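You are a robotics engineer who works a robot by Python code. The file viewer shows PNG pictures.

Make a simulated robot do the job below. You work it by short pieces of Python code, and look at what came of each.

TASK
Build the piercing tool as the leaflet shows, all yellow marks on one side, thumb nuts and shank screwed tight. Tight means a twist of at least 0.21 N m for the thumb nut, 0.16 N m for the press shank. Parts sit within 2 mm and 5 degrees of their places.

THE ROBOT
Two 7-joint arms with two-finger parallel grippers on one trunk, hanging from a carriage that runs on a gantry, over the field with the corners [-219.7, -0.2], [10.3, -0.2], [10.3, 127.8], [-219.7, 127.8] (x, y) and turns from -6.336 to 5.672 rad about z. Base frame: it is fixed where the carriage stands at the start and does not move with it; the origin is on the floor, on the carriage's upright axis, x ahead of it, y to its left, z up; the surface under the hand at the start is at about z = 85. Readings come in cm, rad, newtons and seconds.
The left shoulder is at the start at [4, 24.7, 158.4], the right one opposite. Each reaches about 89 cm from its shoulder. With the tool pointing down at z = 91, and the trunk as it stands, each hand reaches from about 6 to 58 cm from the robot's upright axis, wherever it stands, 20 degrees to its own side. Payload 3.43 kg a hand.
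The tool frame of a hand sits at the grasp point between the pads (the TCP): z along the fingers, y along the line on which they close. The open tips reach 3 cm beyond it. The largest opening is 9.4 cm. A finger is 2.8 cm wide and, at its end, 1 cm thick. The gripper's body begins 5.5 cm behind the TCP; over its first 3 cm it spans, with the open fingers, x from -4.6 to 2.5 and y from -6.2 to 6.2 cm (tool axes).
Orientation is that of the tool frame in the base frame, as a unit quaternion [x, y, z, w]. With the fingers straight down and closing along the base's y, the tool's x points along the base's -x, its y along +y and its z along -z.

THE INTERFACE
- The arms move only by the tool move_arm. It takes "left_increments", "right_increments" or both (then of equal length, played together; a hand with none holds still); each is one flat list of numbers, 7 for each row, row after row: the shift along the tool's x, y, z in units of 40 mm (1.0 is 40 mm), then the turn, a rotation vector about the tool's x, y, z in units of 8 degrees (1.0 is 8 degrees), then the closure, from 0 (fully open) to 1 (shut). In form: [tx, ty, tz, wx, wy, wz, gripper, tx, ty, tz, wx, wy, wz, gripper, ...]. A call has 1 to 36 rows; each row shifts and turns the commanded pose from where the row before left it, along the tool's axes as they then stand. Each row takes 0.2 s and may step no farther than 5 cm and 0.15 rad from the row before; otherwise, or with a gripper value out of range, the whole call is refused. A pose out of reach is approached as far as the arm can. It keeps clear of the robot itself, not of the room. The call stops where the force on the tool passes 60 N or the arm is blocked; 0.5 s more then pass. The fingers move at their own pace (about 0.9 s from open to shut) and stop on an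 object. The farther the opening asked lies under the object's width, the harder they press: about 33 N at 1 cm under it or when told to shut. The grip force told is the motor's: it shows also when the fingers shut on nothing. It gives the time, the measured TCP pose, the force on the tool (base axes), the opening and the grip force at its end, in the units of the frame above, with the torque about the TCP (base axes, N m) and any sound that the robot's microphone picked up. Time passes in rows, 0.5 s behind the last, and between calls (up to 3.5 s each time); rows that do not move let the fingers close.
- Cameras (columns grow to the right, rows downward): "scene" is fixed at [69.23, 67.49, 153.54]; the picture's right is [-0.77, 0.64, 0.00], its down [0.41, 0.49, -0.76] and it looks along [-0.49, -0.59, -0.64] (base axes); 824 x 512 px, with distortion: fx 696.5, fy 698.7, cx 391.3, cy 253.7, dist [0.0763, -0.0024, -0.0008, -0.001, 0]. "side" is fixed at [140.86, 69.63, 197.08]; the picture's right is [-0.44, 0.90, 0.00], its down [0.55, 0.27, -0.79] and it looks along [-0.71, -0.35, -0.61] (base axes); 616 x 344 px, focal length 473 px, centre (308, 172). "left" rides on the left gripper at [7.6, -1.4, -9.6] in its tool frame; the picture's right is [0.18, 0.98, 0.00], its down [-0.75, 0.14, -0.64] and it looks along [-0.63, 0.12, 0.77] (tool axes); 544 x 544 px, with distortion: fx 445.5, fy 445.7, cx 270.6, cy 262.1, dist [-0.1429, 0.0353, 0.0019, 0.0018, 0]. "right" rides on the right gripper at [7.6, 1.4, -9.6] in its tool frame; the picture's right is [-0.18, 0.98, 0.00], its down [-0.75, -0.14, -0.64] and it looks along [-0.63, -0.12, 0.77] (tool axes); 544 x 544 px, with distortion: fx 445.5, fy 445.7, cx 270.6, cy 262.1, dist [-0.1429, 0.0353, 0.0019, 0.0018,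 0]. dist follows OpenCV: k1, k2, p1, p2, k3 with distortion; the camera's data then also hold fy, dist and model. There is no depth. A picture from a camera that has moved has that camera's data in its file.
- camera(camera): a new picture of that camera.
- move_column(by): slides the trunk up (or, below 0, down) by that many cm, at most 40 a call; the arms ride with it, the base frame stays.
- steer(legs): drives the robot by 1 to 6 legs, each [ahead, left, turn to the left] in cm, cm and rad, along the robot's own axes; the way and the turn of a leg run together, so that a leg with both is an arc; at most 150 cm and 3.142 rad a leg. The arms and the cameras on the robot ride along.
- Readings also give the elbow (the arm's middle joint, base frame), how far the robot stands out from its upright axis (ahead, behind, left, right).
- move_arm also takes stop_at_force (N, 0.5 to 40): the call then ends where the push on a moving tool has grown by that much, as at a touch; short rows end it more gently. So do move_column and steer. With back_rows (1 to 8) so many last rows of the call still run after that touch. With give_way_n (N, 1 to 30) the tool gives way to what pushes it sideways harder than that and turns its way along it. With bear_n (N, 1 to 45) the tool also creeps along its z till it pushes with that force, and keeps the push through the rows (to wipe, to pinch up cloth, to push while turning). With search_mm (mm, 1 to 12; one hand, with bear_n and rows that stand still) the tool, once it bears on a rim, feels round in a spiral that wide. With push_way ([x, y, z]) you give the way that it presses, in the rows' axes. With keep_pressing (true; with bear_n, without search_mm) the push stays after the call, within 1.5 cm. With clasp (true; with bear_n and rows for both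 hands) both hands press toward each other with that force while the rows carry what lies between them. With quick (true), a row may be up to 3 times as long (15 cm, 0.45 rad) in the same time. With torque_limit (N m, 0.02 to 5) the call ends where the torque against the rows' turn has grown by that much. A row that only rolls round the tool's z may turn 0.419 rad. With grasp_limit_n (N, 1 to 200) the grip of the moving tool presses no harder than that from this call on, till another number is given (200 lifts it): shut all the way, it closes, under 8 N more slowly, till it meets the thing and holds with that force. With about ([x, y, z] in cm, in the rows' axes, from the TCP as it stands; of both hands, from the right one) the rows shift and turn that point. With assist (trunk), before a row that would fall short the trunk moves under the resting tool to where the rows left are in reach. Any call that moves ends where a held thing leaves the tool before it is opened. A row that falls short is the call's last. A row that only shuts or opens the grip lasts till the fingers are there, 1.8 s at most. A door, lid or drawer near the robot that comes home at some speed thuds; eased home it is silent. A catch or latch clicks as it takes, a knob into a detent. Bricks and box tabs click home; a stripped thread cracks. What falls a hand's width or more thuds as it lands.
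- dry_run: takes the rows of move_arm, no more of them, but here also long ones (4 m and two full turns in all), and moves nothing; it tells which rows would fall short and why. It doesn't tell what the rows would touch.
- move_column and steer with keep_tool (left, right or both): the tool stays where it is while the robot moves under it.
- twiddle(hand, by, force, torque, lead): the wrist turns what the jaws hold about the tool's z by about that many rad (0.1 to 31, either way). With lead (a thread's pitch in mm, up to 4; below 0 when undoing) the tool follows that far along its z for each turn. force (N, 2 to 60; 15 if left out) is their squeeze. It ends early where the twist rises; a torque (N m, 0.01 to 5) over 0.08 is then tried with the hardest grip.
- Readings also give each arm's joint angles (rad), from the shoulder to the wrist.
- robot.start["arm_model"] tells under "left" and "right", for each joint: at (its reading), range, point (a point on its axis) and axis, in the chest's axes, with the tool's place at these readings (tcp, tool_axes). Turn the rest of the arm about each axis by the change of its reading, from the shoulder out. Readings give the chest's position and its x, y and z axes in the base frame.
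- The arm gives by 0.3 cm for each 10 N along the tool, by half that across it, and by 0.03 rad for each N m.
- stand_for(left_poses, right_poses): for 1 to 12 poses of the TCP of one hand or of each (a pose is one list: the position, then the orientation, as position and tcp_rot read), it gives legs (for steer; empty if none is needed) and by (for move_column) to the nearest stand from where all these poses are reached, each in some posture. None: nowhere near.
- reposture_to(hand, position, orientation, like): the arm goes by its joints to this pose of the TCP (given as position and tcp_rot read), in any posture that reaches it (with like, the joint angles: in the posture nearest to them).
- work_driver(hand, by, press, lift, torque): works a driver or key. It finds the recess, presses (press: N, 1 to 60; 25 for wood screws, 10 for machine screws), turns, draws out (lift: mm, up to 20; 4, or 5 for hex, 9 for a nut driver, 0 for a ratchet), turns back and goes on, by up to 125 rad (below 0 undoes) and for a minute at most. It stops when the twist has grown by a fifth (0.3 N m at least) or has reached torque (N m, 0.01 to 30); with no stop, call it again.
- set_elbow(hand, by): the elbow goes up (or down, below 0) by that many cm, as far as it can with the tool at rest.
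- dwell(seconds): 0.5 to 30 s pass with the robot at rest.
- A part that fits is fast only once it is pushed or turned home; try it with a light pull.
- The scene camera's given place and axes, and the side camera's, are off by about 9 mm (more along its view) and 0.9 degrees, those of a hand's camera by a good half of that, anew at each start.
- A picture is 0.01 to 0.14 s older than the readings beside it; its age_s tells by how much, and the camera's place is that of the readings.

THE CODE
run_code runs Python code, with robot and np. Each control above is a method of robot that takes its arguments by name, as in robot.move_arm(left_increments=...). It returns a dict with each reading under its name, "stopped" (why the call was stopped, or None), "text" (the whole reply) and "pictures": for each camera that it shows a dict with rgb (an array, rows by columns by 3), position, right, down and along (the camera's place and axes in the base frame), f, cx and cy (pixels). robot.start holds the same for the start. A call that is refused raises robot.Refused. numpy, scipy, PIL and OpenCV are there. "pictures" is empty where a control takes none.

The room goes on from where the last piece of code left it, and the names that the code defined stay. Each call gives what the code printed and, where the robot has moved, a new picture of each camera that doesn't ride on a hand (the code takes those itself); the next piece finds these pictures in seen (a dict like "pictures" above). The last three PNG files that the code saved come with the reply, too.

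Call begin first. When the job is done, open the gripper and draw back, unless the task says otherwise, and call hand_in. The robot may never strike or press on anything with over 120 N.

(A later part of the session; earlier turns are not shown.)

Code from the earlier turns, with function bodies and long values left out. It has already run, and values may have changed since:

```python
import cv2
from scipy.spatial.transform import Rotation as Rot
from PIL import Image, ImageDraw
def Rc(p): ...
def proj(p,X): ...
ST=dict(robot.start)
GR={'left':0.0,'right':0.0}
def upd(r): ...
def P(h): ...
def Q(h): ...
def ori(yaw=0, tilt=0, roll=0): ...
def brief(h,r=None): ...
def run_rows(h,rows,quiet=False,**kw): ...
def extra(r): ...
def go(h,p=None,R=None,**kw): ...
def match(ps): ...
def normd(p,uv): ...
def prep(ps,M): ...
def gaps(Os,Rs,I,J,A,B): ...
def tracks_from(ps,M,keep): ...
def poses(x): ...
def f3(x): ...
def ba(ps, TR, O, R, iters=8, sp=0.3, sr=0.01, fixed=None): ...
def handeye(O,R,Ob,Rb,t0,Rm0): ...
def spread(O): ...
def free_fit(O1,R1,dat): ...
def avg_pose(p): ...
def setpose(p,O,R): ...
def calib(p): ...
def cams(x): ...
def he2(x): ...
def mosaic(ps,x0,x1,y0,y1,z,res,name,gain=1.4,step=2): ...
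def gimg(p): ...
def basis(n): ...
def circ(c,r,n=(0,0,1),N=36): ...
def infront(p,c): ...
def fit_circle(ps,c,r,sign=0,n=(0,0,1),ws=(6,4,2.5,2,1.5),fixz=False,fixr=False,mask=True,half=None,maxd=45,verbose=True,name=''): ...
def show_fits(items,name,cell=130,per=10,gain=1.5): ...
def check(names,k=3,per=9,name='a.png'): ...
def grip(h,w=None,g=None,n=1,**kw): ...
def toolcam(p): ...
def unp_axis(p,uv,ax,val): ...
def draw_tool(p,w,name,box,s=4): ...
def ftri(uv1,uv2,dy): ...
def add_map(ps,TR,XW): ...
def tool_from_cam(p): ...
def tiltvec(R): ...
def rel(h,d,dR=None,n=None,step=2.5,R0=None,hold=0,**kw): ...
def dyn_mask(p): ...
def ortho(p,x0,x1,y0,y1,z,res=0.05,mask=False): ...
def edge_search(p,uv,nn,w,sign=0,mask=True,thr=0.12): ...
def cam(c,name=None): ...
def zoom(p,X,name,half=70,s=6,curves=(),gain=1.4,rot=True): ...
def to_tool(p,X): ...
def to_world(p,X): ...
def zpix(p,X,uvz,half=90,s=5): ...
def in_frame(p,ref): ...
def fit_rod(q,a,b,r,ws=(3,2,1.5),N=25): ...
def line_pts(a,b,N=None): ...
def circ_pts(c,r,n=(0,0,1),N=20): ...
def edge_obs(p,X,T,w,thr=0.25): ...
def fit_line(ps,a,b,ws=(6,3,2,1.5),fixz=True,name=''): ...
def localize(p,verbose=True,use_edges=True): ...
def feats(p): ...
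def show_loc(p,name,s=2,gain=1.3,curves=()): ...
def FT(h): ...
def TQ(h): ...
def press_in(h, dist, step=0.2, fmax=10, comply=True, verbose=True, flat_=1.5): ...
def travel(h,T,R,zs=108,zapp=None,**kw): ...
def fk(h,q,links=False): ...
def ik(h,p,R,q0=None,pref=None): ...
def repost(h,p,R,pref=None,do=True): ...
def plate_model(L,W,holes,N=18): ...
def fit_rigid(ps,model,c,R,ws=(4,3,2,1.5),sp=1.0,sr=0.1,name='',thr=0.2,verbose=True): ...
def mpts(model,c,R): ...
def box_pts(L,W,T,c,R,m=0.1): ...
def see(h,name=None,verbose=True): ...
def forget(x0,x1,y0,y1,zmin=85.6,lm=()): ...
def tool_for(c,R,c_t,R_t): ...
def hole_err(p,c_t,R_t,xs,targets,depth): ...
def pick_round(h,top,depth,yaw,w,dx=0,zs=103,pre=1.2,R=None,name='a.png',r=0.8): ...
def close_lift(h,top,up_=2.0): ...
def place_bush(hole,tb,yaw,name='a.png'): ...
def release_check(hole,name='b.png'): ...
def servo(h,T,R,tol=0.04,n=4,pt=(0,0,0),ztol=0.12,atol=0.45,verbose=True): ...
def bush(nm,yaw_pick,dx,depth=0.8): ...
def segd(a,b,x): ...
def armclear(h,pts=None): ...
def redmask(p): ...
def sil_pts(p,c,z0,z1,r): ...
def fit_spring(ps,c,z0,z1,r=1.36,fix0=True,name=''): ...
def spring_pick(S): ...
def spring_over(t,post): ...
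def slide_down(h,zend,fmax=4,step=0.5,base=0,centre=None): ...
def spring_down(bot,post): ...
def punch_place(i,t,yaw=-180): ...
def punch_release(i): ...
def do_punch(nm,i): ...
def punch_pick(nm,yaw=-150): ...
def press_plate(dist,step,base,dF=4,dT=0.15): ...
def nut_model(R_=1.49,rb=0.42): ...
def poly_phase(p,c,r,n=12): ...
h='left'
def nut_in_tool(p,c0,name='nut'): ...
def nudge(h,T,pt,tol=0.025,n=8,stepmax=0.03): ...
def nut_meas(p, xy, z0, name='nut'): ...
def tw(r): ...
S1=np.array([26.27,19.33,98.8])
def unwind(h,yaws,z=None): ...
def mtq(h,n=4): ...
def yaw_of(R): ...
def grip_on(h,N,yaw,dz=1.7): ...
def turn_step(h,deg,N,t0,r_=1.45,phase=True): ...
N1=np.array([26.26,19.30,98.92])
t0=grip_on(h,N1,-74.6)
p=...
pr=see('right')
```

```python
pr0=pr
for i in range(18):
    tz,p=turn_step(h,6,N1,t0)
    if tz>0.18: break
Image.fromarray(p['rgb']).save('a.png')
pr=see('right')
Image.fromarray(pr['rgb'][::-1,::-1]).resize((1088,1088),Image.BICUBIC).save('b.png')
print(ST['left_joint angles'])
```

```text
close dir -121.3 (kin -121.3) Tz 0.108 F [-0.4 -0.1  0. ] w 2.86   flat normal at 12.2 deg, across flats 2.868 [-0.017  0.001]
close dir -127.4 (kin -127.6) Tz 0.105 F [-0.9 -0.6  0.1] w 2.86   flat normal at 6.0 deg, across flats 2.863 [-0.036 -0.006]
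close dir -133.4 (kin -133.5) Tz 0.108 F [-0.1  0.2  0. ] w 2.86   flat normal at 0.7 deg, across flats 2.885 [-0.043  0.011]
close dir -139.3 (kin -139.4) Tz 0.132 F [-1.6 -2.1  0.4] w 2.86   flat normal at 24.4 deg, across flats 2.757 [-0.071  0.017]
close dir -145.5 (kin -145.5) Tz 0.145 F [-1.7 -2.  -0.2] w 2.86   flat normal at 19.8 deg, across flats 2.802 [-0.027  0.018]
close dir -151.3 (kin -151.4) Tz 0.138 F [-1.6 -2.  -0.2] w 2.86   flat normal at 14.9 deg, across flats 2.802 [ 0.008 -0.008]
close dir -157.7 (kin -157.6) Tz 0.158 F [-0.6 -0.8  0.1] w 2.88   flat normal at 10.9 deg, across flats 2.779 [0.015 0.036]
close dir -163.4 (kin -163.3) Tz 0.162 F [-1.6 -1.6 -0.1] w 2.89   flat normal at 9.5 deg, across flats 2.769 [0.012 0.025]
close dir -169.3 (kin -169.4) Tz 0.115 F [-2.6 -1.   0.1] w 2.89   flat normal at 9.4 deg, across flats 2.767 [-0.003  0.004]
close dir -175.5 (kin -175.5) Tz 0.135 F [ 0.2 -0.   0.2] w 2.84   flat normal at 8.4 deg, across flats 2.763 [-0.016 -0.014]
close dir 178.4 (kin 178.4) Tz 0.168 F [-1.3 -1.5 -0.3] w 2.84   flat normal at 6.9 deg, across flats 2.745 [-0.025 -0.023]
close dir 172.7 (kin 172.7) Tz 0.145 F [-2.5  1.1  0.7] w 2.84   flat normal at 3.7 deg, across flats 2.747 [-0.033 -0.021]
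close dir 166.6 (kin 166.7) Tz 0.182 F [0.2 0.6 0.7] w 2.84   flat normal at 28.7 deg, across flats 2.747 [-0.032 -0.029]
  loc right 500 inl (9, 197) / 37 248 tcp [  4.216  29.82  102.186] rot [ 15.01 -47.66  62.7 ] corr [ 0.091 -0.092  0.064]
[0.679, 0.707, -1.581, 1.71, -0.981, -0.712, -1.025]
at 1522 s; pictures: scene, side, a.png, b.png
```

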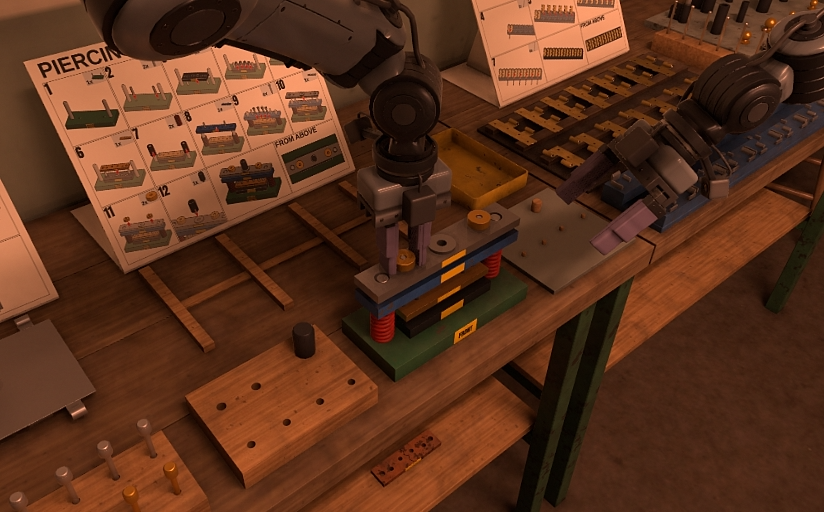

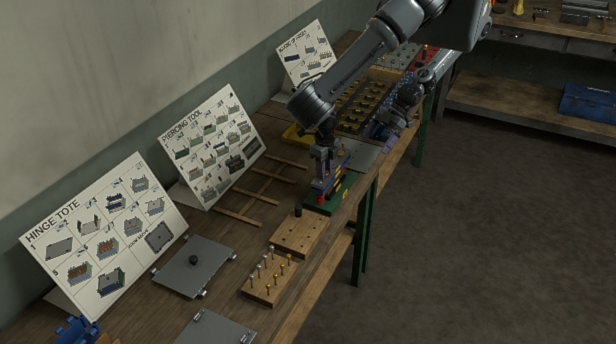

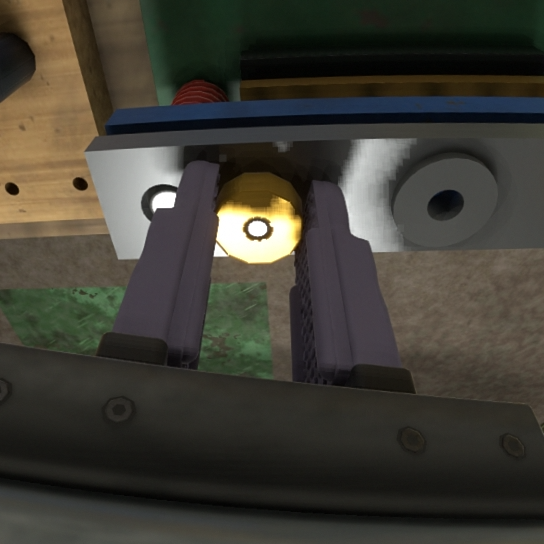

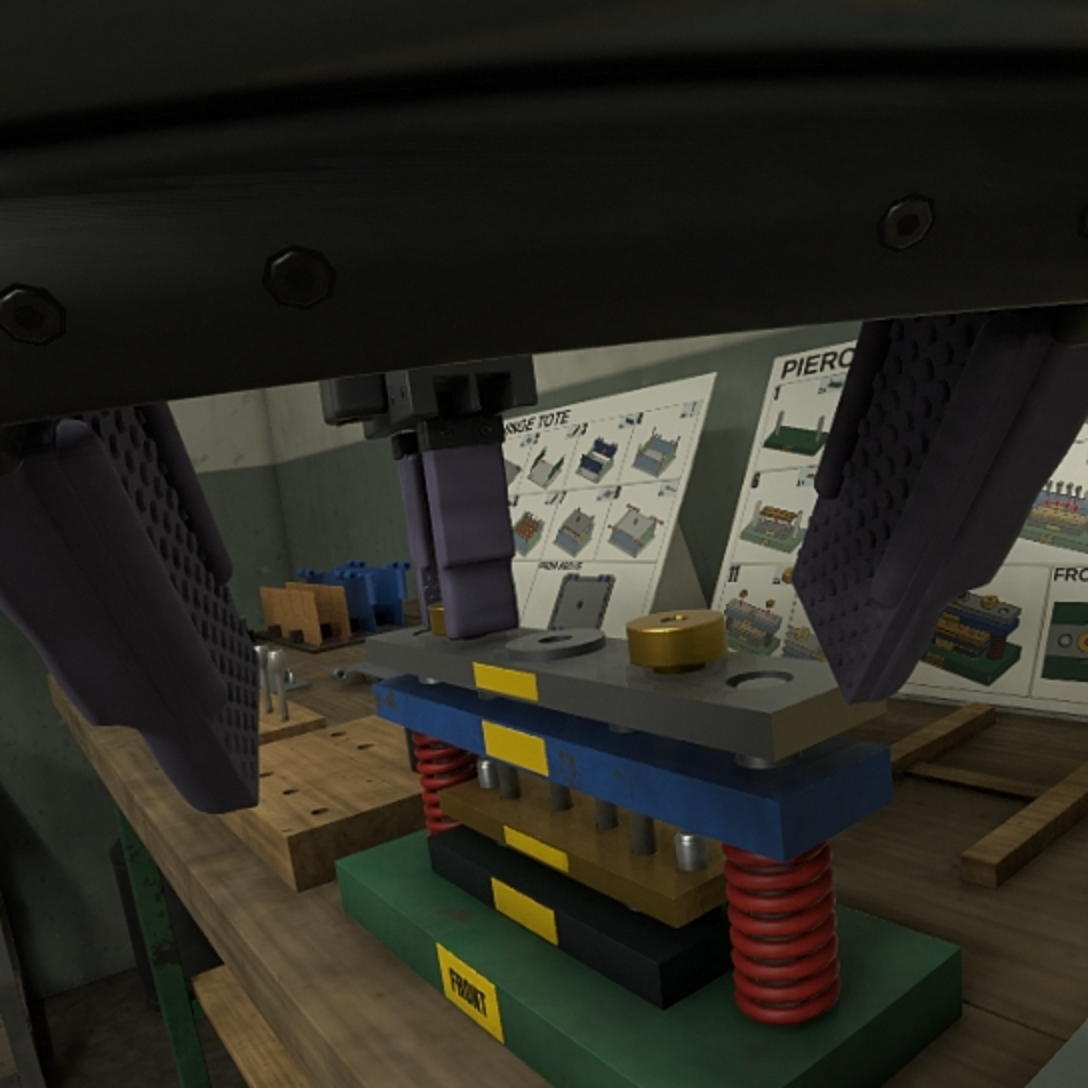

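```python
def shift_between(a,b,X,half=14):
    m=proj(a,np.array(X,float)).round().astype(int)
    A=a['rgb'][m[1]-half:m[1]+half,m[0]-half:m[0]+half].astype(np.float32).mean(2);B=b['rgb'][m[1]-half:m[1]+half,m[0]-half:m[0]+half].astype(np.float32).mean(2)
    W=np.eye(2,3,dtype=np.float32)
    try: cc,W=cv2.findTransformECC(A,B,W,cv2.MOTION_TRANSLATION,(3,100,1e-6),None,1)
    except Exception as e: return None
    return (W[:,2]*np.linalg.norm(X-a['position'])/445).round(3)
for nm,X in [('grey near end',[7.85,21.63,96.9]),('blue near end',[7.85,21.63,94.4]),('green',[6.3,26,87.3]),('nut0',[13.44,19.32,98.9]),('grey mark',[19.85,21.63,96.9]),('grey far',[31.8,21.63,97])]:
    print(nm,shift_between(pr0,pr,np.array(X)))
def rollrows(deg,n): return [[0,0,0,0,0,deg/n/8,GR[h]]]*n
print(mtq(h,5))
run_rows(h,rollrows(-0.6,1));print(mtq(h,5))
y0=yaw_of(Q(h))
r=run_rows(h,rollrows(24,24),torque_limit=0.22);print(r['stopped'],y0-yaw_of(Q(h)));print(mtq(h,5))
```

```text
grey near end [0.014 0.013]
blue near end [ 0.002 -0.003]
green [-0.004 -0.   ]
nut0 [0.006 0.003]
grey mark [-0.003 -0.002]
grey far [ 0.005 -0.001]
(array([-0.008,  0.022,  0.126]), array([ 0.04, -0.2 ,  0.14]))
left t 1524.7 pos [ 26.15  19.11 100.58] rot(deg) [ 0.49 -0.37 76.67] F [-0.7, -1.1, -0.2] T [0.0, -0.03, -0.01] w 2.84 gf 32.8 stop: None
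(array([-0.026,  0.002,  0.01 ]), array([-1.6, -1.8, -0.1]))
   >> stopped in row 3 (left hand): the torque grew by the amount asked; the commanded pose is now the measured one
left t 1528.1 pos [ 26.15  19.11 100.58] rot(deg) [ 0.49 -0.37 76.44] F [0.0, -1.0, 0.3] T [-0.02, 0.01, -0.01] w 2.84 gf 32.7 stop: stopped in row 3 (left hand): the torque grew by the amount asked; the commanded pose is now the measured one
stopped in row 3 (left hand): the torque grew by the amount asked; the commanded pose is now the measured one 0.2319283837011028
(array([-0.012,  0.006, -0.042]), array([-0.36, -0.24, -0.28]))
at 1531 s; pictures: scene, side
```

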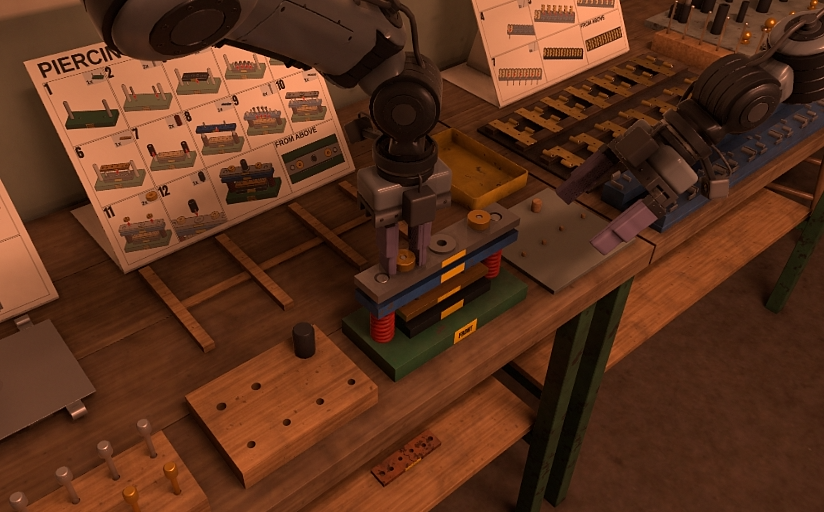

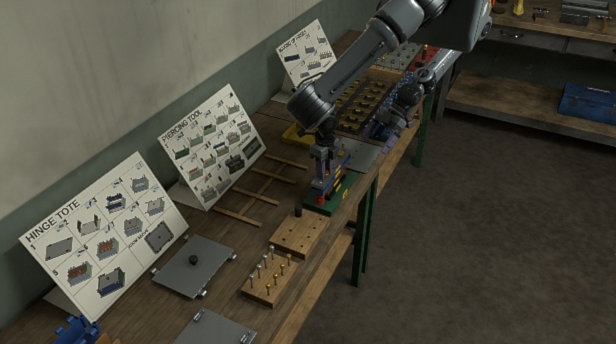

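```python
def probe(lim,deg=5,n=10,N=None,r_=1.45):
    t,_=mtq(h,4);y0=yaw_of(Q(h))
    r=run_rows(h,rollrows(deg,n),torque_limit=lim,quiet=True)
    print('limit',lim,'base Tz %.3f'%t[2],'stopped' if r['stopped'] else 'ran through','turned %.2f'%((y0-yaw_of(Q(h))+180)%360-180),'Tz end',TQ(h)[2],'w',ST[h+'_grip_width'])
    return bool(r['stopped'])
s=probe(0.30)
print(mtq(h,3))
```

```text
>> stopped in row 4 (left hand): the torque grew by the amount asked; the commanded pose is now the measured one
limit 0.3 base Tz -0.048 stopped turned 0.25 Tz end -0.02 w 2.84
(array([-0.013,  0.   , -0.043]), array([-0.2  ,  0.133, -0.067]))
at 1535 s; pictures: scene, side
```

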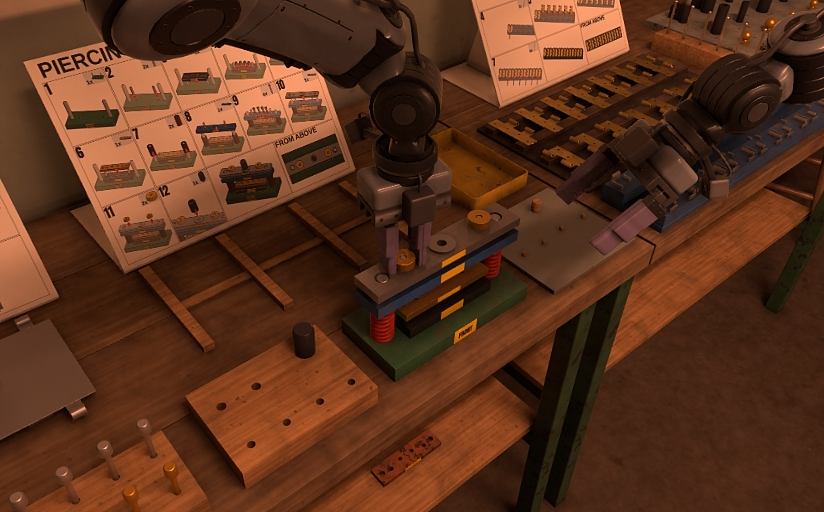

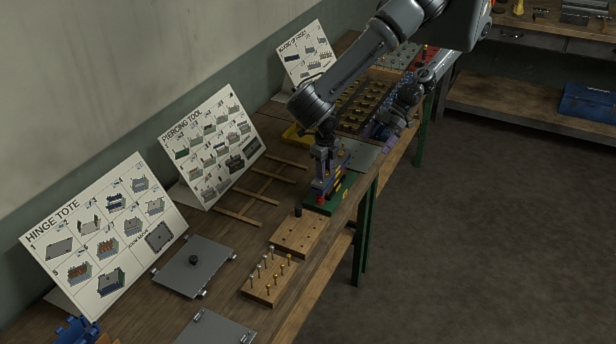

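```python
for lim in (0.36,0.42,0.5):
    s=probe(lim,deg=3,n=8)
    if not s: break
print(mtq(h,3))
p=see(h,'a.png')
```

```text
>> stopped in row 4 (left hand): the torque grew by the amount asked; the commanded pose is now the measured one
limit 0.36 base Tz -0.050 stopped turned 0.41 Tz end -0.05 w 2.84
   >> stopped in row 5 (left hand): the torque grew by the amount asked; the commanded pose is now the measured one
limit 0.42 base Tz -0.022 stopped turned 0.73 Tz end 0.03 w 2.84
limit 0.5 base Tz 0.052 ran through turned 2.04 Tz end 0.53 w 2.85
(array([-0.007,  0.017,  0.47 ]), array([-0.167,  0.167,  0.667]))
  loc left 501 inl (26, 64) / 35 97 tcp [ 26.227  19.091 100.608] rot [  0.28   0.36 162.86] corr [0.054 0.035 0.039]
at 1548 s; pictures: scene, side, a.png
```

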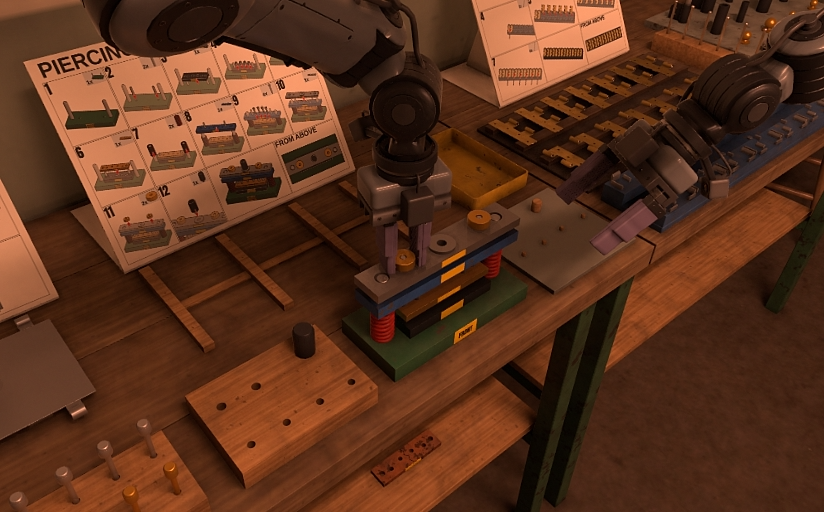

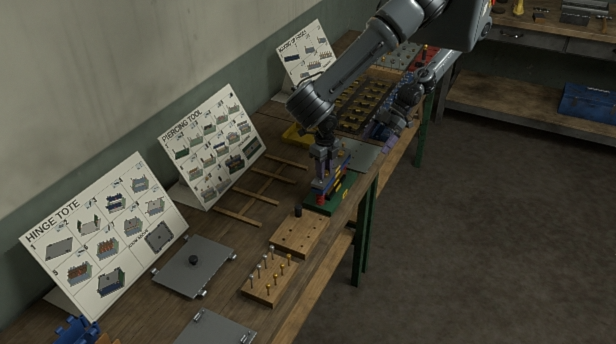

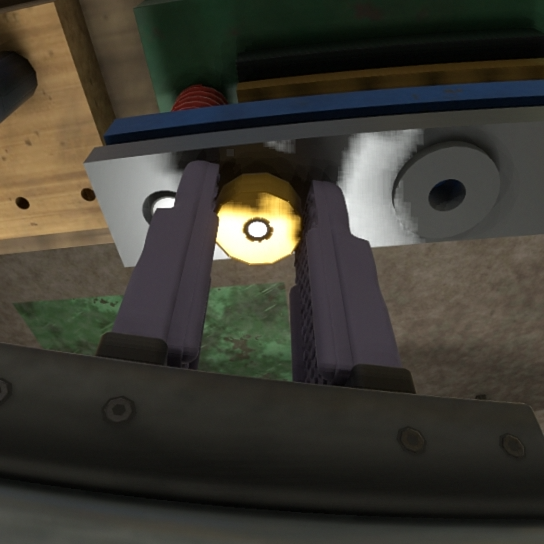

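```python
run_rows(h,rollrows(-0.7,3));print(mtq(h,3))
grip(h,4.6,n=1);
rel(h,(0,0,3.2),step=0.6,quiet=True,stop_at_force=5)
unwind(h,[130,190,260])
p=see(h,'a.png')
f=fit_circle([p],N1,1.47,fixz=True,half=1,name='nut1 rim')
ph1=poly_phase(p,N1,1.45)
pr=see('right')
zoom(pr,S1,'b.png',half=40,s=11,curves=[circ([26.26,19.32,97.415],0.8),circ([26.26,19.32,99.0],1.48)],gain=1.5)
```

```text
left t 1549.1 pos [ 26.13  19.08 100.58] rot(deg) [ 0.37 -0.25 72.91] F [0.5, -0.2, 1.1] T [-0.01, -0.04, 0.32] w 2.85 gf 32.9 stop: None
(array([0.013, 0.007, 0.287]), array([-0.633, -0.267,  0.367]))
left t 1551.4 pos [ 26.13  19.09 100.57] rot(deg) [ 0.37 -0.25 72.91] F [-0.2, 0.5, -0.6] T [0.02, 0.01, 0.02] w 4.56 gf 0.2 stop: None
[0.236, 0.654, -0.906, 1.784, -1.288, -0.963, 2.009]
  loc left 502 inl (61, 73) / 87 112 tcp [ 26.163  19.131 103.698] rot [-0.49 -0.04 -9.67] corr [-0.017  0.016 -0.015]
nut1 rim c [26.238 19.264 98.92 ] dia 2.899 views 1 med 0.008
  flat normal at 27.2 deg, across flats 2.884 [-0.022 -0.023]
  loc right 503 inl (9, 209) / 30 261 tcp [  4.211  29.799 102.189] rot [ 15.06 -47.63  62.74] corr [ 0.075 -0.113  0.067]
at 1560 s; pictures: scene, side, a.png, b.png
```

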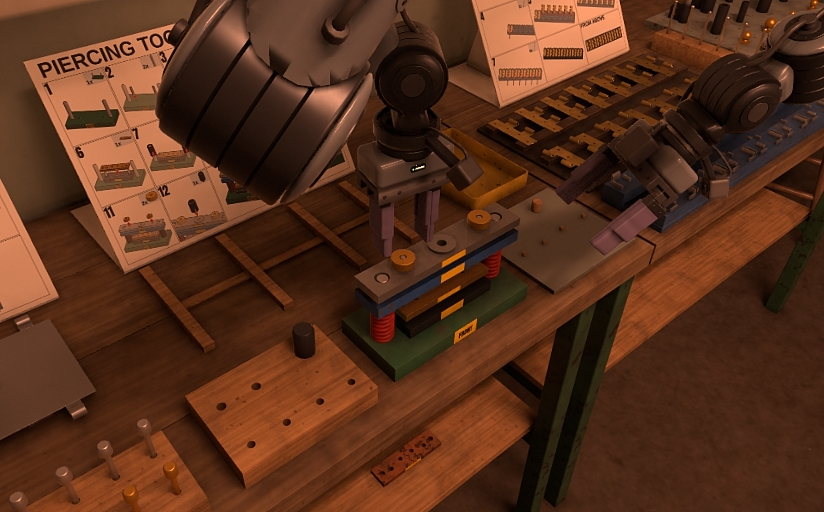

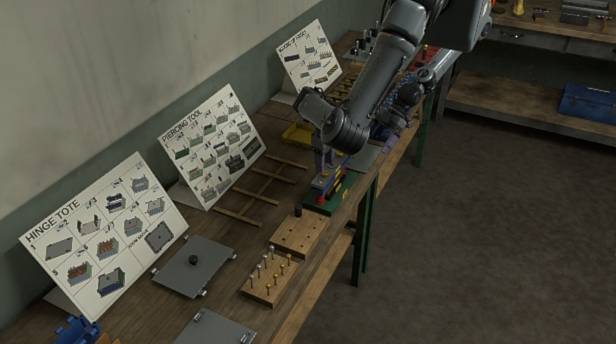

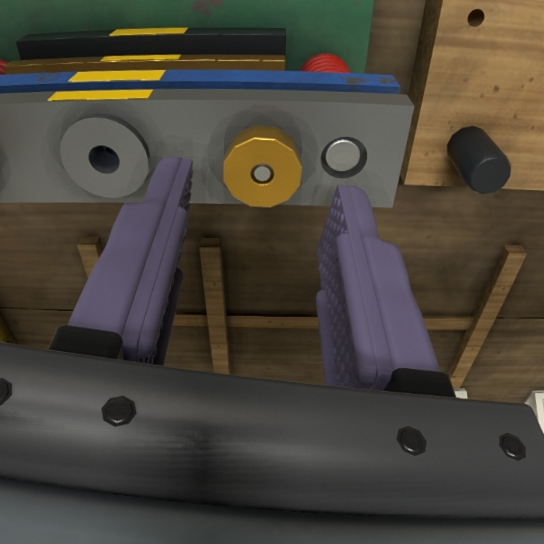

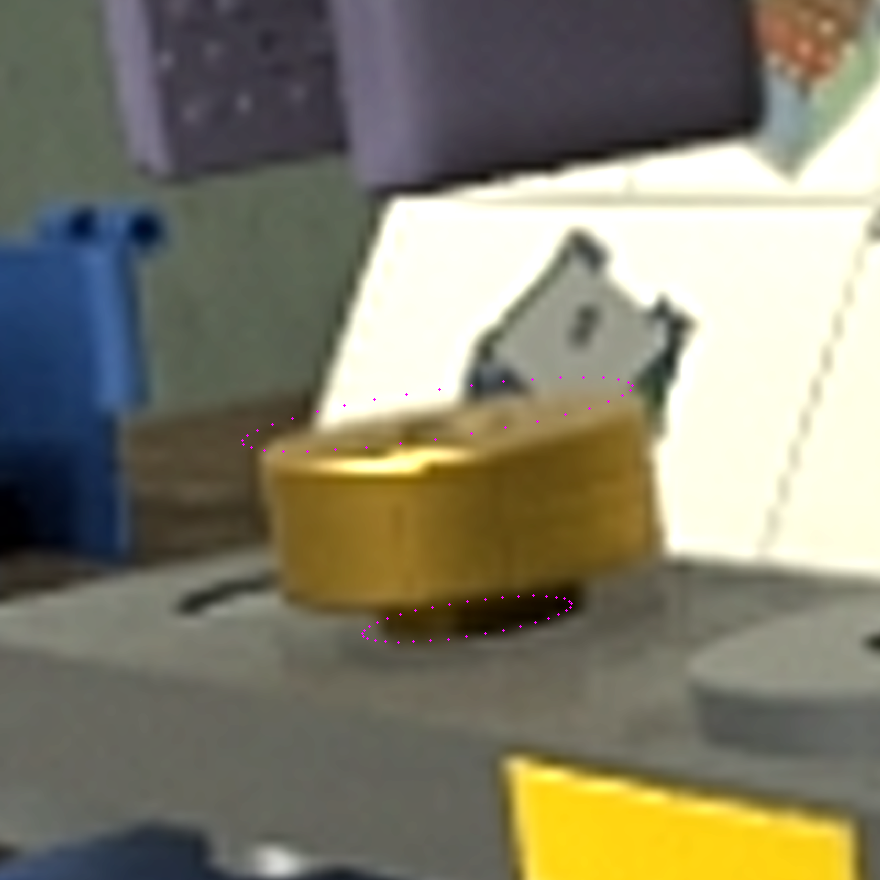

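```python
go(h,(26.2,19.3,105.0),ori(-100),quiet=True)
r=upd(robot.steer(legs=[[0,-9.5,0]]));extra(r)
go(h,(13.44,19.3,103.5),ori(-100),step=1.5,stop_at_force=5)
brief('right')
p=see(h,'a.png')
N0=np.array([13.44,19.33,98.92])
f=fit_circle([p],N0,1.47,fixz=True,half=1,name='nut0 rim');N0=f['c']
ph=poly_phase(p,N0,1.45)
print(ST['left_joint angles'])
zoom(p,N0,'b.png',half=70,s=6,curves=[circ(N0,0.42),circ(N0,1.45)])
```

```text
left t 1564.2 pos [ 13.36  19.2  103.37] rot(deg) [   0.39    0.13 -100.14] F [-0.3, 0.3, -0.1] T [0.02, 0.01, 0.04] w 4.56 gf 0.1 stop: None
right t 1564.2 pos [ -5.21  29.89 102.22] rot(deg) [-10.8  -44.28 -25.88] F [-0.7, -0.2, 0.1] T [-0.01, 0.02, -0.02] w 9.38 gf 0.1 stop: None
  loc left 504 inl (29, 102) / 51 148 tcp [ 13.339  19.325 103.368] rot [  0.16   0.07 -10.15] corr [-0.071  0.151 -0.022]
nut0 rim c [13.433 19.289 98.92 ] dia 2.903 views 1 med 0.010
  flat normal at 20.7 deg, across flats 2.888 [0.002 0.019]
[0.349, 0.593, -1.068, 1.745, -1.3, -0.958, 2.131]
at 1564 s; pictures: scene, side, a.png, b.png
```

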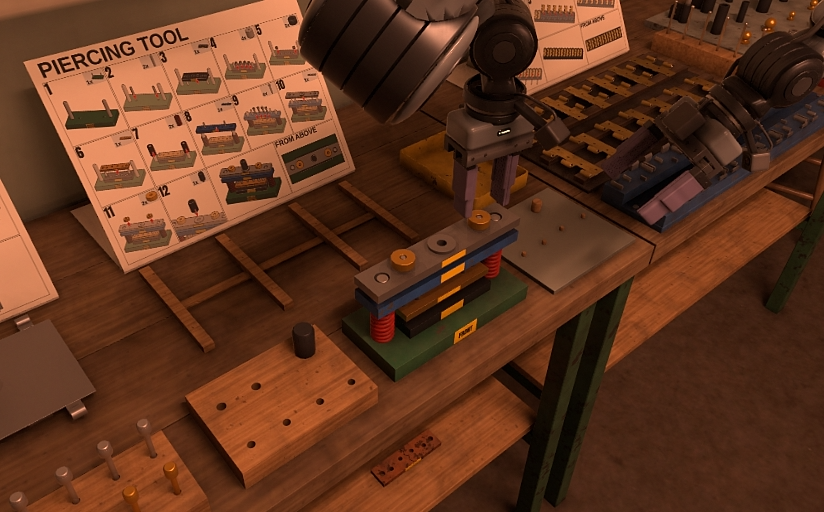

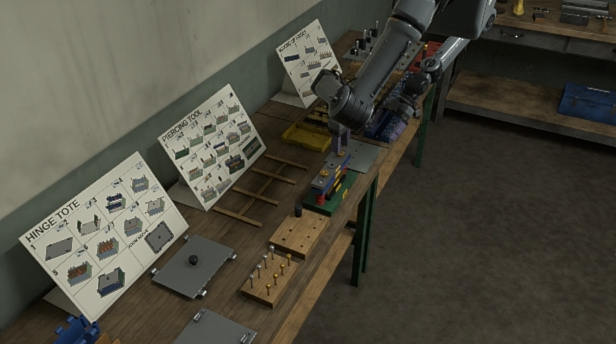

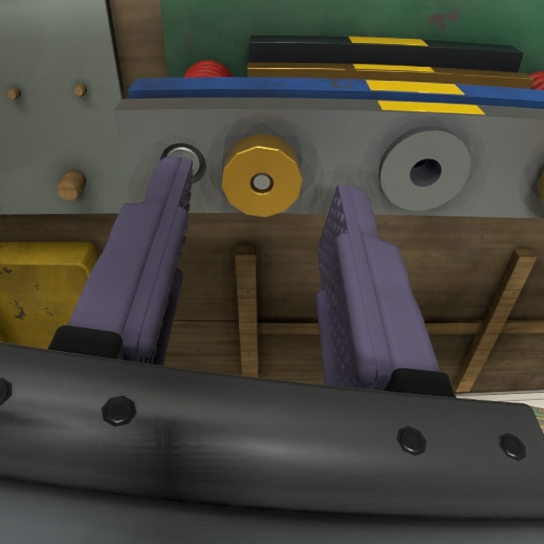

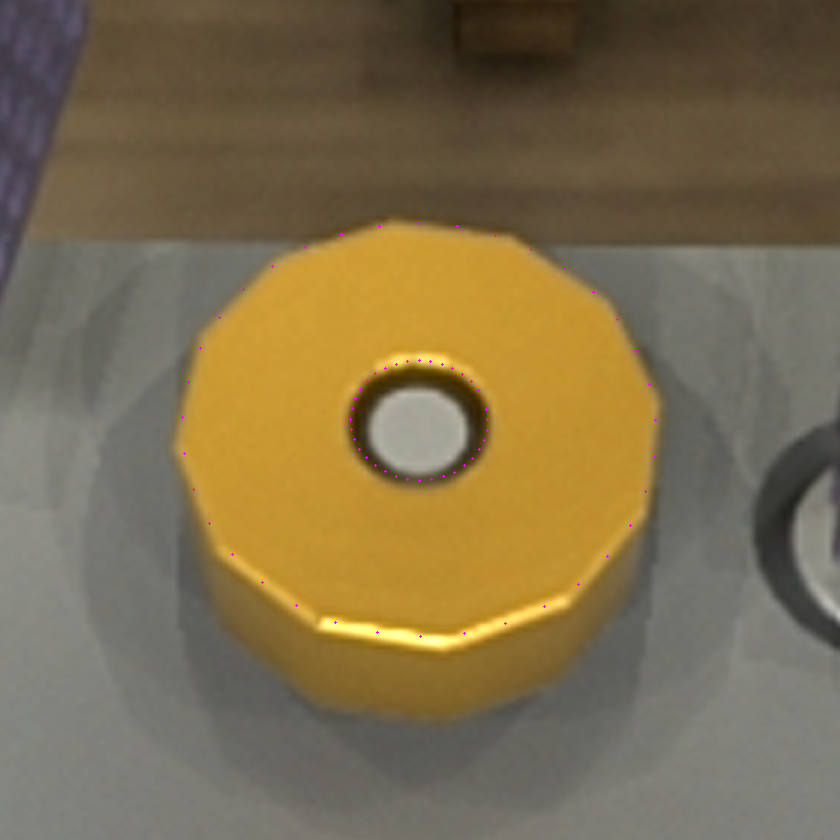

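```python
N0=np.array([13.433,19.32,98.92])
t0=grip_on(h,N0,-69.3)
def slow_tight(N,target,deg=10,n=20,maxn=16,r_=1.45,cap=0.1):
    for i in range(maxn):
        f=FT(h)
        if np.abs(f).max()>2.5:
            rel(h,np.clip(np.array(f)*[0.012,0.012,0.02],-0.04,0.04)*(np.abs(f)>1.5),quiet=True,hold=1)
        tb=mtq(h,2)[0][2]
        r=run_rows(h,rollrows(deg,n),torque_limit=float(max(0.1,target+cap-tb)),quiet=True)
        te=TQ(h)[2];t,f=mtq(h,2);p=see(h,verbose=False)
        print('dir %.1f'%yaw_of(p['Rv']),'Tz start %.2f end %.2f rest %.3f'%(tb,te,t[2]),'F',f.round(1),'w',ST[h+'_grip_width'],'z %.2f'%p['tcpv'][2],end='')
        try: poly_phase(p,N,r_)
        except Exception: print()
        if r['stopped'] or (te+2*t[2])/3>target: break
    return p
p=slow_tight(N0,0.33)
Image.fromarray(p['rgb']).save('a.png')
```

```text
part in tool [0.027 0.007 1.693]
  zero [-0.01 -0.01  0.  ] [ 0.15   0.375 -0.175]
left t 1572.2 pos [ 13.48  19.23 100.66] rot(deg) [ -0.49   0.12 -68.97] F [-2.9, -0.6, -0.3] T [0.03, 0.03, 0.03] w 2.87 gf 32.8 stop: None
dir 11.0 Tz start 0.04 end 0.18 rest 0.125 F [-2.2 -2.2 -0.4] w 2.83 z 100.60  flat normal at 13.5 deg, across flats 2.877 [-0.009 -0.013]
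dir 0.9 Tz start 0.08 end 0.24 rest 0.065 F [-3.  -0.9  3.6] w 2.83 z 100.60  flat normal at 4.6 deg, across flats 2.879 [-0.016 -0.019]
dir -8.9 Tz start 0.01 end 0.26 rest 0.115 F [-2.  -1.8 -0.4] w 2.83 z 100.60  flat normal at 25.5 deg, across flats 2.874 [-0.003 -0.009]
dir -18.9 Tz start 0.10 end 0.19 rest 0.130 F [-2.2 -2.8 -0.2] w 2.83 z 100.60  flat normal at 16.2 deg, across flats 2.883 [-0.008 -0.012]
dir -28.9 Tz start 0.08 end 0.19 rest 0.085 F [-2.6 -1.7  0.2] w 2.83 z 100.61  flat normal at 5.4 deg, across flats 2.880 [-0.008 -0.01 ]
dir -39.1 Tz start 0.09 end 0.29 rest 0.135 F [-3.4  0.5  0.1] w 2.83 z 100.59  flat normal at 25.9 deg, across flats 2.882 [ 0.009 -0.009]
dir -49.0 Tz start 0.07 end 0.22 rest 0.135 F [-1.6  2.   1. ] w 2.83 z 100.59  flat normal at 16.5 deg, across flats 2.877 [ 0.008 -0.01 ]
dir -58.7 Tz start 0.11 end 0.20 rest 0.125 F [-0.4 -0.1  0.2] w 2.83 z 100.57  flat normal at 7.1 deg, across flats 2.902 [0.016 0.008]
dir -68.7 Tz start 0.09 end 0.33 rest 0.095 F [ 0.1 -0.   0.6] w 2.85 z 100.59  flat normal at 21.7 deg, across flats 2.952 [0.051 0.045]
dir -78.9 Tz start 0.09 end 0.28 rest 0.160 F [-0.2 -0.2  0.6] w 2.85 z 100.58  flat normal at 18.3 deg, across flats 2.902 [0.057 0.01 ]
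dir -88.8 Tz start 0.09 end 0.25 rest 0.155 F [ 0.  -0.4 -0.2] w 2.85 z 100.59  flat normal at 8.4 deg, across flats 2.924 [ 0.074 -0.006]
dir -99.0 Tz start 0.12 end 0.16 rest 0.145 F [ 2.  -1.6 -3.5] w 2.85 z 100.59  flat normal at 28.3 deg, across flats 2.876 [ 0.006 -0.008]
dir -108.7 Tz start 0.10 end 0.30 rest 0.175 F [-0.5 -1.2  0.2] w 2.85 z 100.65  flat normal at 19.2 deg, across flats 2.876 [-0.025  0.004]
   >> stopped in row 13 (left hand): the torque grew by the amount asked; the commanded pose is now the measured one
dir -114.3 Tz start 0.14 end -0.07 rest -0.060 F [-0.5  0.6  0.6] w 2.85 z 100.68  flat normal at 14.3 deg, across flats 2.893 [-0.021  0.006]
at 1690 s; pictures: scene, side, a.png
```

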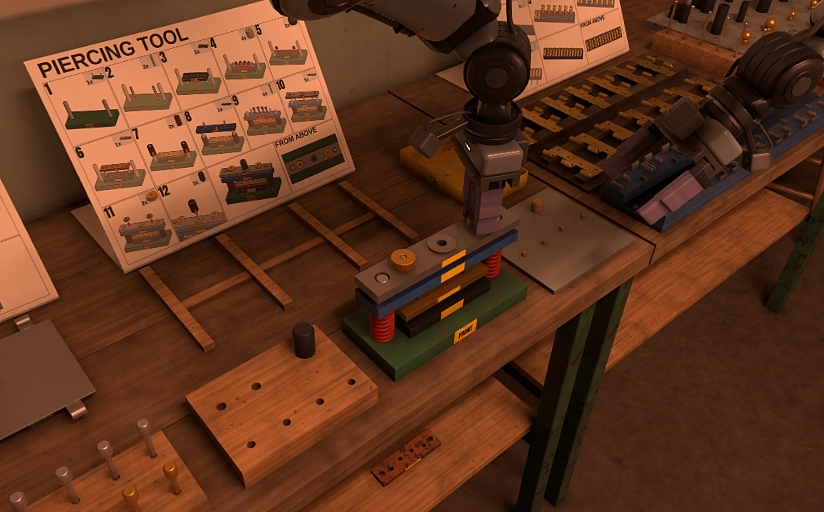

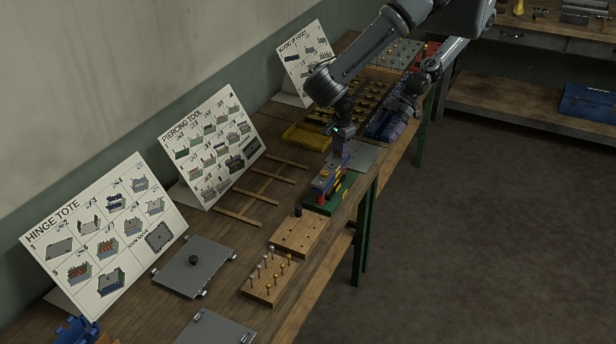

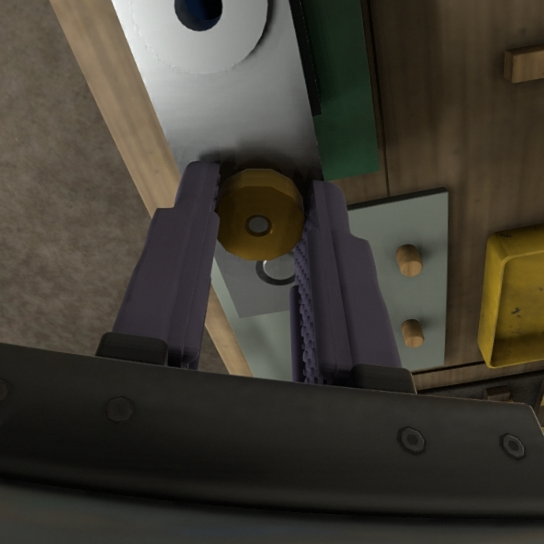

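```python
def trace(n=30,d=0.25,lim=0.5):
    out=[]
    for i in range(n):
        r=run_rows(h,rollrows(d,1),quiet=True)
        out.append((yaw_of(Q(h)),TQ(h)[2]));print('%d t %.1f cmd %.2f dir %.2f Tz %.2f F'%(i,ST['t'],(i+1)*d,*out[-1]),FT(h))
        if TQ(h)[2]>lim: break
    return out
o=trace(28,0.25,0.48)
for i in range(6): print(mtq(h,1)[0][2],end=' ')
p=see(h,verbose=False);poly_phase(p,N0,1.45)
```

```text
0 t 1690.6 cmd 0.25 dir -114.35 Tz -0.04 F [-1.1  0.9  0.4]
1 t 1691.4 cmd 0.50 dir -114.49 Tz 0.13 F [0.6 1.8 1. ]
2 t 1691.7 cmd 0.75 dir -114.49 Tz 0.14 F [1.4 2.  1. ]
3 t 1692.0 cmd 1.00 dir -114.49 Tz 0.21 F [2.8 1.7 3.5]
4 t 1692.4 cmd 1.25 dir -114.82 Tz 0.25 F [1.7 2.4 4.6]
5 t 1692.9 cmd 1.50 dir -115.07 Tz 0.38 F [2.5 3.2 2.8]
6 t 1693.1 cmd 1.75 dir -115.29 Tz 0.25 F [1.1 2.1 4.4]
7 t 1693.4 cmd 2.00 dir -115.43 Tz 0.22 F [2.6 1.9 3.2]
8 t 1693.8 cmd 2.25 dir -115.77 Tz 0.36 F [1.3 2.3 3.1]
9 t 1694.1 cmd 2.50 dir -116.24 Tz 0.24 F [0.5 0.6 0.2]
10 t 1694.5 cmd 2.75 dir -116.24 Tz 0.25 F [1.2 1.6 1.2]
11 t 1694.8 cmd 3.00 dir -116.35 Tz 0.21 F [1.6 1.4 0.8]
12 t 1695.2 cmd 3.25 dir -116.60 Tz 0.33 F [1.8 3.3 4. ]
13 t 1695.7 cmd 3.50 dir -117.07 Tz 0.14 F [0.9 1.3 1. ]
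14 t 1696.1 cmd 3.75 dir -117.41 Tz 0.36 F [1.7 2.2 1.5]
15 t 1696.5 cmd 4.00 dir -117.66 Tz 0.24 F [1.7 2.2 4.1]
16 t 1696.9 cmd 4.25 dir -117.91 Tz 0.31 F [1.  1.8 2.9]
17 t 1697.3 cmd 4.50 dir -118.02 Tz 0.31 F [1.4 2.4 3.4]
18 t 1697.7 cmd 4.75 dir -118.35 Tz 0.29 F [1.9 2.6 3.3]
19 t 1698.1 cmd 5.00 dir -118.49 Tz 0.27 F [1.7 2.8 4.7]
20 t 1698.4 cmd 5.25 dir -118.71 Tz 0.24 F [1.2 1.6 3. ]
21 t 1698.8 cmd 5.50 dir -118.96 Tz 0.31 F [0.7 1.3 2.6]
22 t 1699.0 cmd 5.75 dir -119.18 Tz 0.20 F [1.6 1.1 2.8]
23 t 1699.5 cmd 6.00 dir -119.55 Tz 0.39 F [2.1 0.  1.7]
24 t 1699.9 cmd 6.25 dir -120.02 Tz 0.20 F [1.6 2.1 3.8]
25 t 1700.3 cmd 6.50 dir -120.13 Tz 0.33 F [1.1 1.6 4.5]
26 t 1700.7 cmd 6.75 dir -120.27 Tz 0.26 F [2.7 3.  3.8]
27 t 1701.1 cmd 7.00 dir -120.49 Tz 0.25 F [0.7 1.2 2.8]
0.17 0.15 0.11 0.15 0.12 0.09   flat normal at 8.7 deg, across flats 2.898 [-0.021 -0.005]
at 1704 s; pictures: scene, side
```

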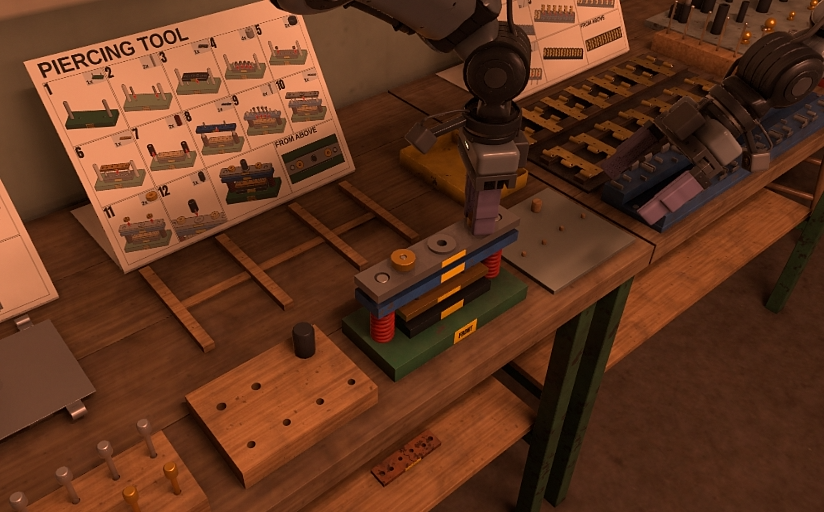

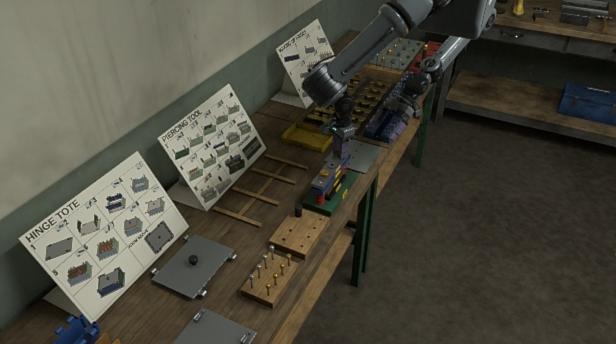

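```python
p=slow_tight(N0,0.42,deg=8,n=16,maxn=4,cap=0.08)
o=trace(12,0.25,0.48)
for i in range(4): print(mtq(h,1)[0][2],end=' ')
p=see(h,verbose=False);poly_phase(p,N0,1.45)
```

```text
dir -129.0 Tz start 0.10 end 0.40 rest 0.185 F [-0.2  0.2  0.4] w 2.85 z 100.62  flat normal at 1.7 deg, across flats 2.883 [ 0.002 -0.   ]
dir -136.7 Tz start 0.14 end 0.28 rest 0.205 F [-0.4  0.8  2.7] w 2.85 z 100.62  flat normal at 25.9 deg, across flats 2.819 [-0.061  0.001]
   >> stopped in row 13 (left hand): the torque grew by the amount asked; the commanded pose is now the measured one
dir -142.2 Tz start 0.14 end -0.01 rest -0.055 F [-0.6  0.2  0.3] w 2.85 z 100.62  flat normal at 18.9 deg, across flats 2.773 [-0.072  0.028]
0 t 1726.4 cmd 0.25 dir -142.31 Tz -0.07 F [0.5 0.1 0.1]
1 t 1727.2 cmd 0.50 dir -142.57 Tz 0.22 F [-0.8  0.1  0.3]
2 t 1727.5 cmd 0.75 dir -142.57 Tz 0.14 F [-0.2 -1.1  0.1]
3 t 1727.9 cmd 1.00 dir -142.62 Tz 0.28 F [ 0.5 -0.4 -0.4]
4 t 1728.4 cmd 1.25 dir -142.72 Tz 0.27 F [ 0.4 -0.7  0.4]
5 t 1728.9 cmd 1.50 dir -143.08 Tz 0.31 F [ 0.  -0.8  0.5]
6 t 1729.1 cmd 1.75 dir -143.39 Tz 0.34 F [ 0.6 -0.8  0. ]
7 t 1729.4 cmd 2.00 dir -143.39 Tz 0.23 F [ 0.2 -1.1 -0.7]
8 t 1729.8 cmd 2.25 dir -143.64 Tz 0.36 F [-0.1 -0.1 -0.4]
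9 t 1730.0 cmd 2.50 dir -144.00 Tz 0.25 F [ 0.6 -0.7 -0.6]
10 t 1730.5 cmd 2.75 dir -144.36 Tz 0.41 F [ 0.9 -1.1 -0.2]
11 t 1730.7 cmd 3.00 dir -144.51 Tz 0.24 F [ 1.2  0.5 -0.6]
0.19 0.18 0.17 0.11   flat normal at 17.1 deg, across flats 2.778 [-0.058  0.037]
at 1733 s; pictures: scene, side
```

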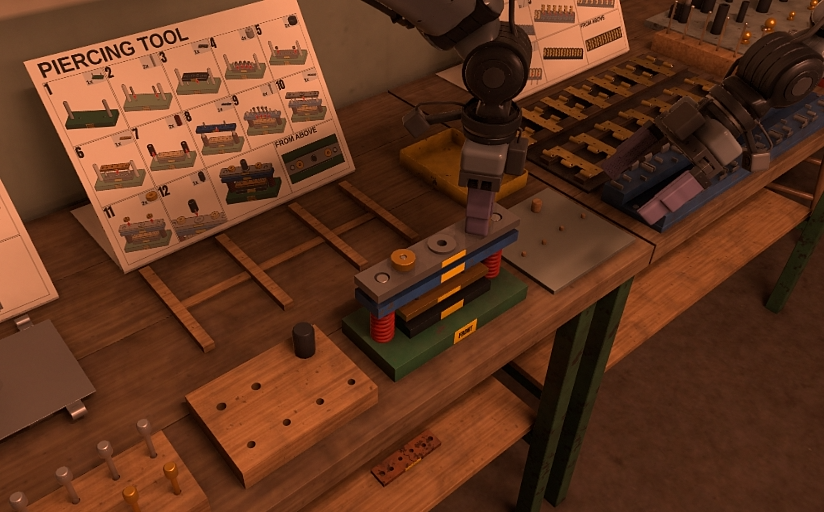

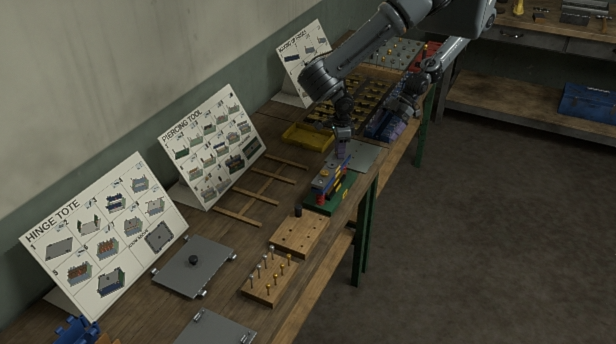

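```python
grip(h,4.6,n=1)
rel(h,(0,0,4.0),step=0.6,quiet=True,stop_at_force=5)
unwind(h,[185,230,270])
go(h,(19.85,20.0,105.3),ori(-90),quiet=True)
p=see(h,'a.png')
for nm,N in (('nut0',N0),('nut1',N1)):
    f=fit_circle([p],N,1.47,fixz=True,half=1,name=nm+' rim');poly_phase(p,N,1.45)
f=fit_circle([p],[19.85,19.31,97.8],0.615,fixz=True,name='boss hole')
f=fit_circle([p],[19.85,19.31,97.8],1.7,fixz=True,half=1,name='boss rim')
zoom(p,[19.85,19.31,97.8],'b.png',half=60,s=7,curves=[circ(f['c'],0.615)],gain=1.8)
pr=see('right')
zoom(pr,[19.85,19.31,96],'c.png',half=150,s=3,gain=1.6)
```

```text
left t 1734.1 pos [ 13.41  19.31 100.58] rot(deg) [  0.28  -0.   124.72] F [0.3, 0.6, 0.8] T [0.01, 0.02, 0.0] w 4.56 gf 0.0 stop: None
[0.459, 0.625, -1.208, 1.78, -1.288, -0.895, 2.409]
  loc left 529 inl (41, 137) / 70 207 tcp [ 19.804  19.999 105.096] rot [-0.12 -0.1   0.17] corr [-0.011  0.019 -0.015]
nut0 rim c [13.439 19.342 98.92 ] dia 2.940 views 1 med 0.011
  flat normal at 17.3 deg, across flats 2.896 [-0.004  0.019]
nut1 rim c [26.157 19.291 98.92 ] dia 2.981 views 1 med 0.008
  flat normal at 27.4 deg, across flats 2.882 [-0.071 -0.041]
boss hole c [19.856 19.269 97.8  ] dia 1.242 views 1 med 0.003
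boss rim c [19.854 19.274 97.8  ] dia 3.575 views 1 med 0.004
  loc right 530 inl (8, 290) / 37 350 tcp [ -5.136  29.78  102.232] rot [ 14.99 -47.56  62.67] corr [ 0.088 -0.027  0.047]
at 1743 s; pictures: scene, side, a.png, b.png, c.png
```

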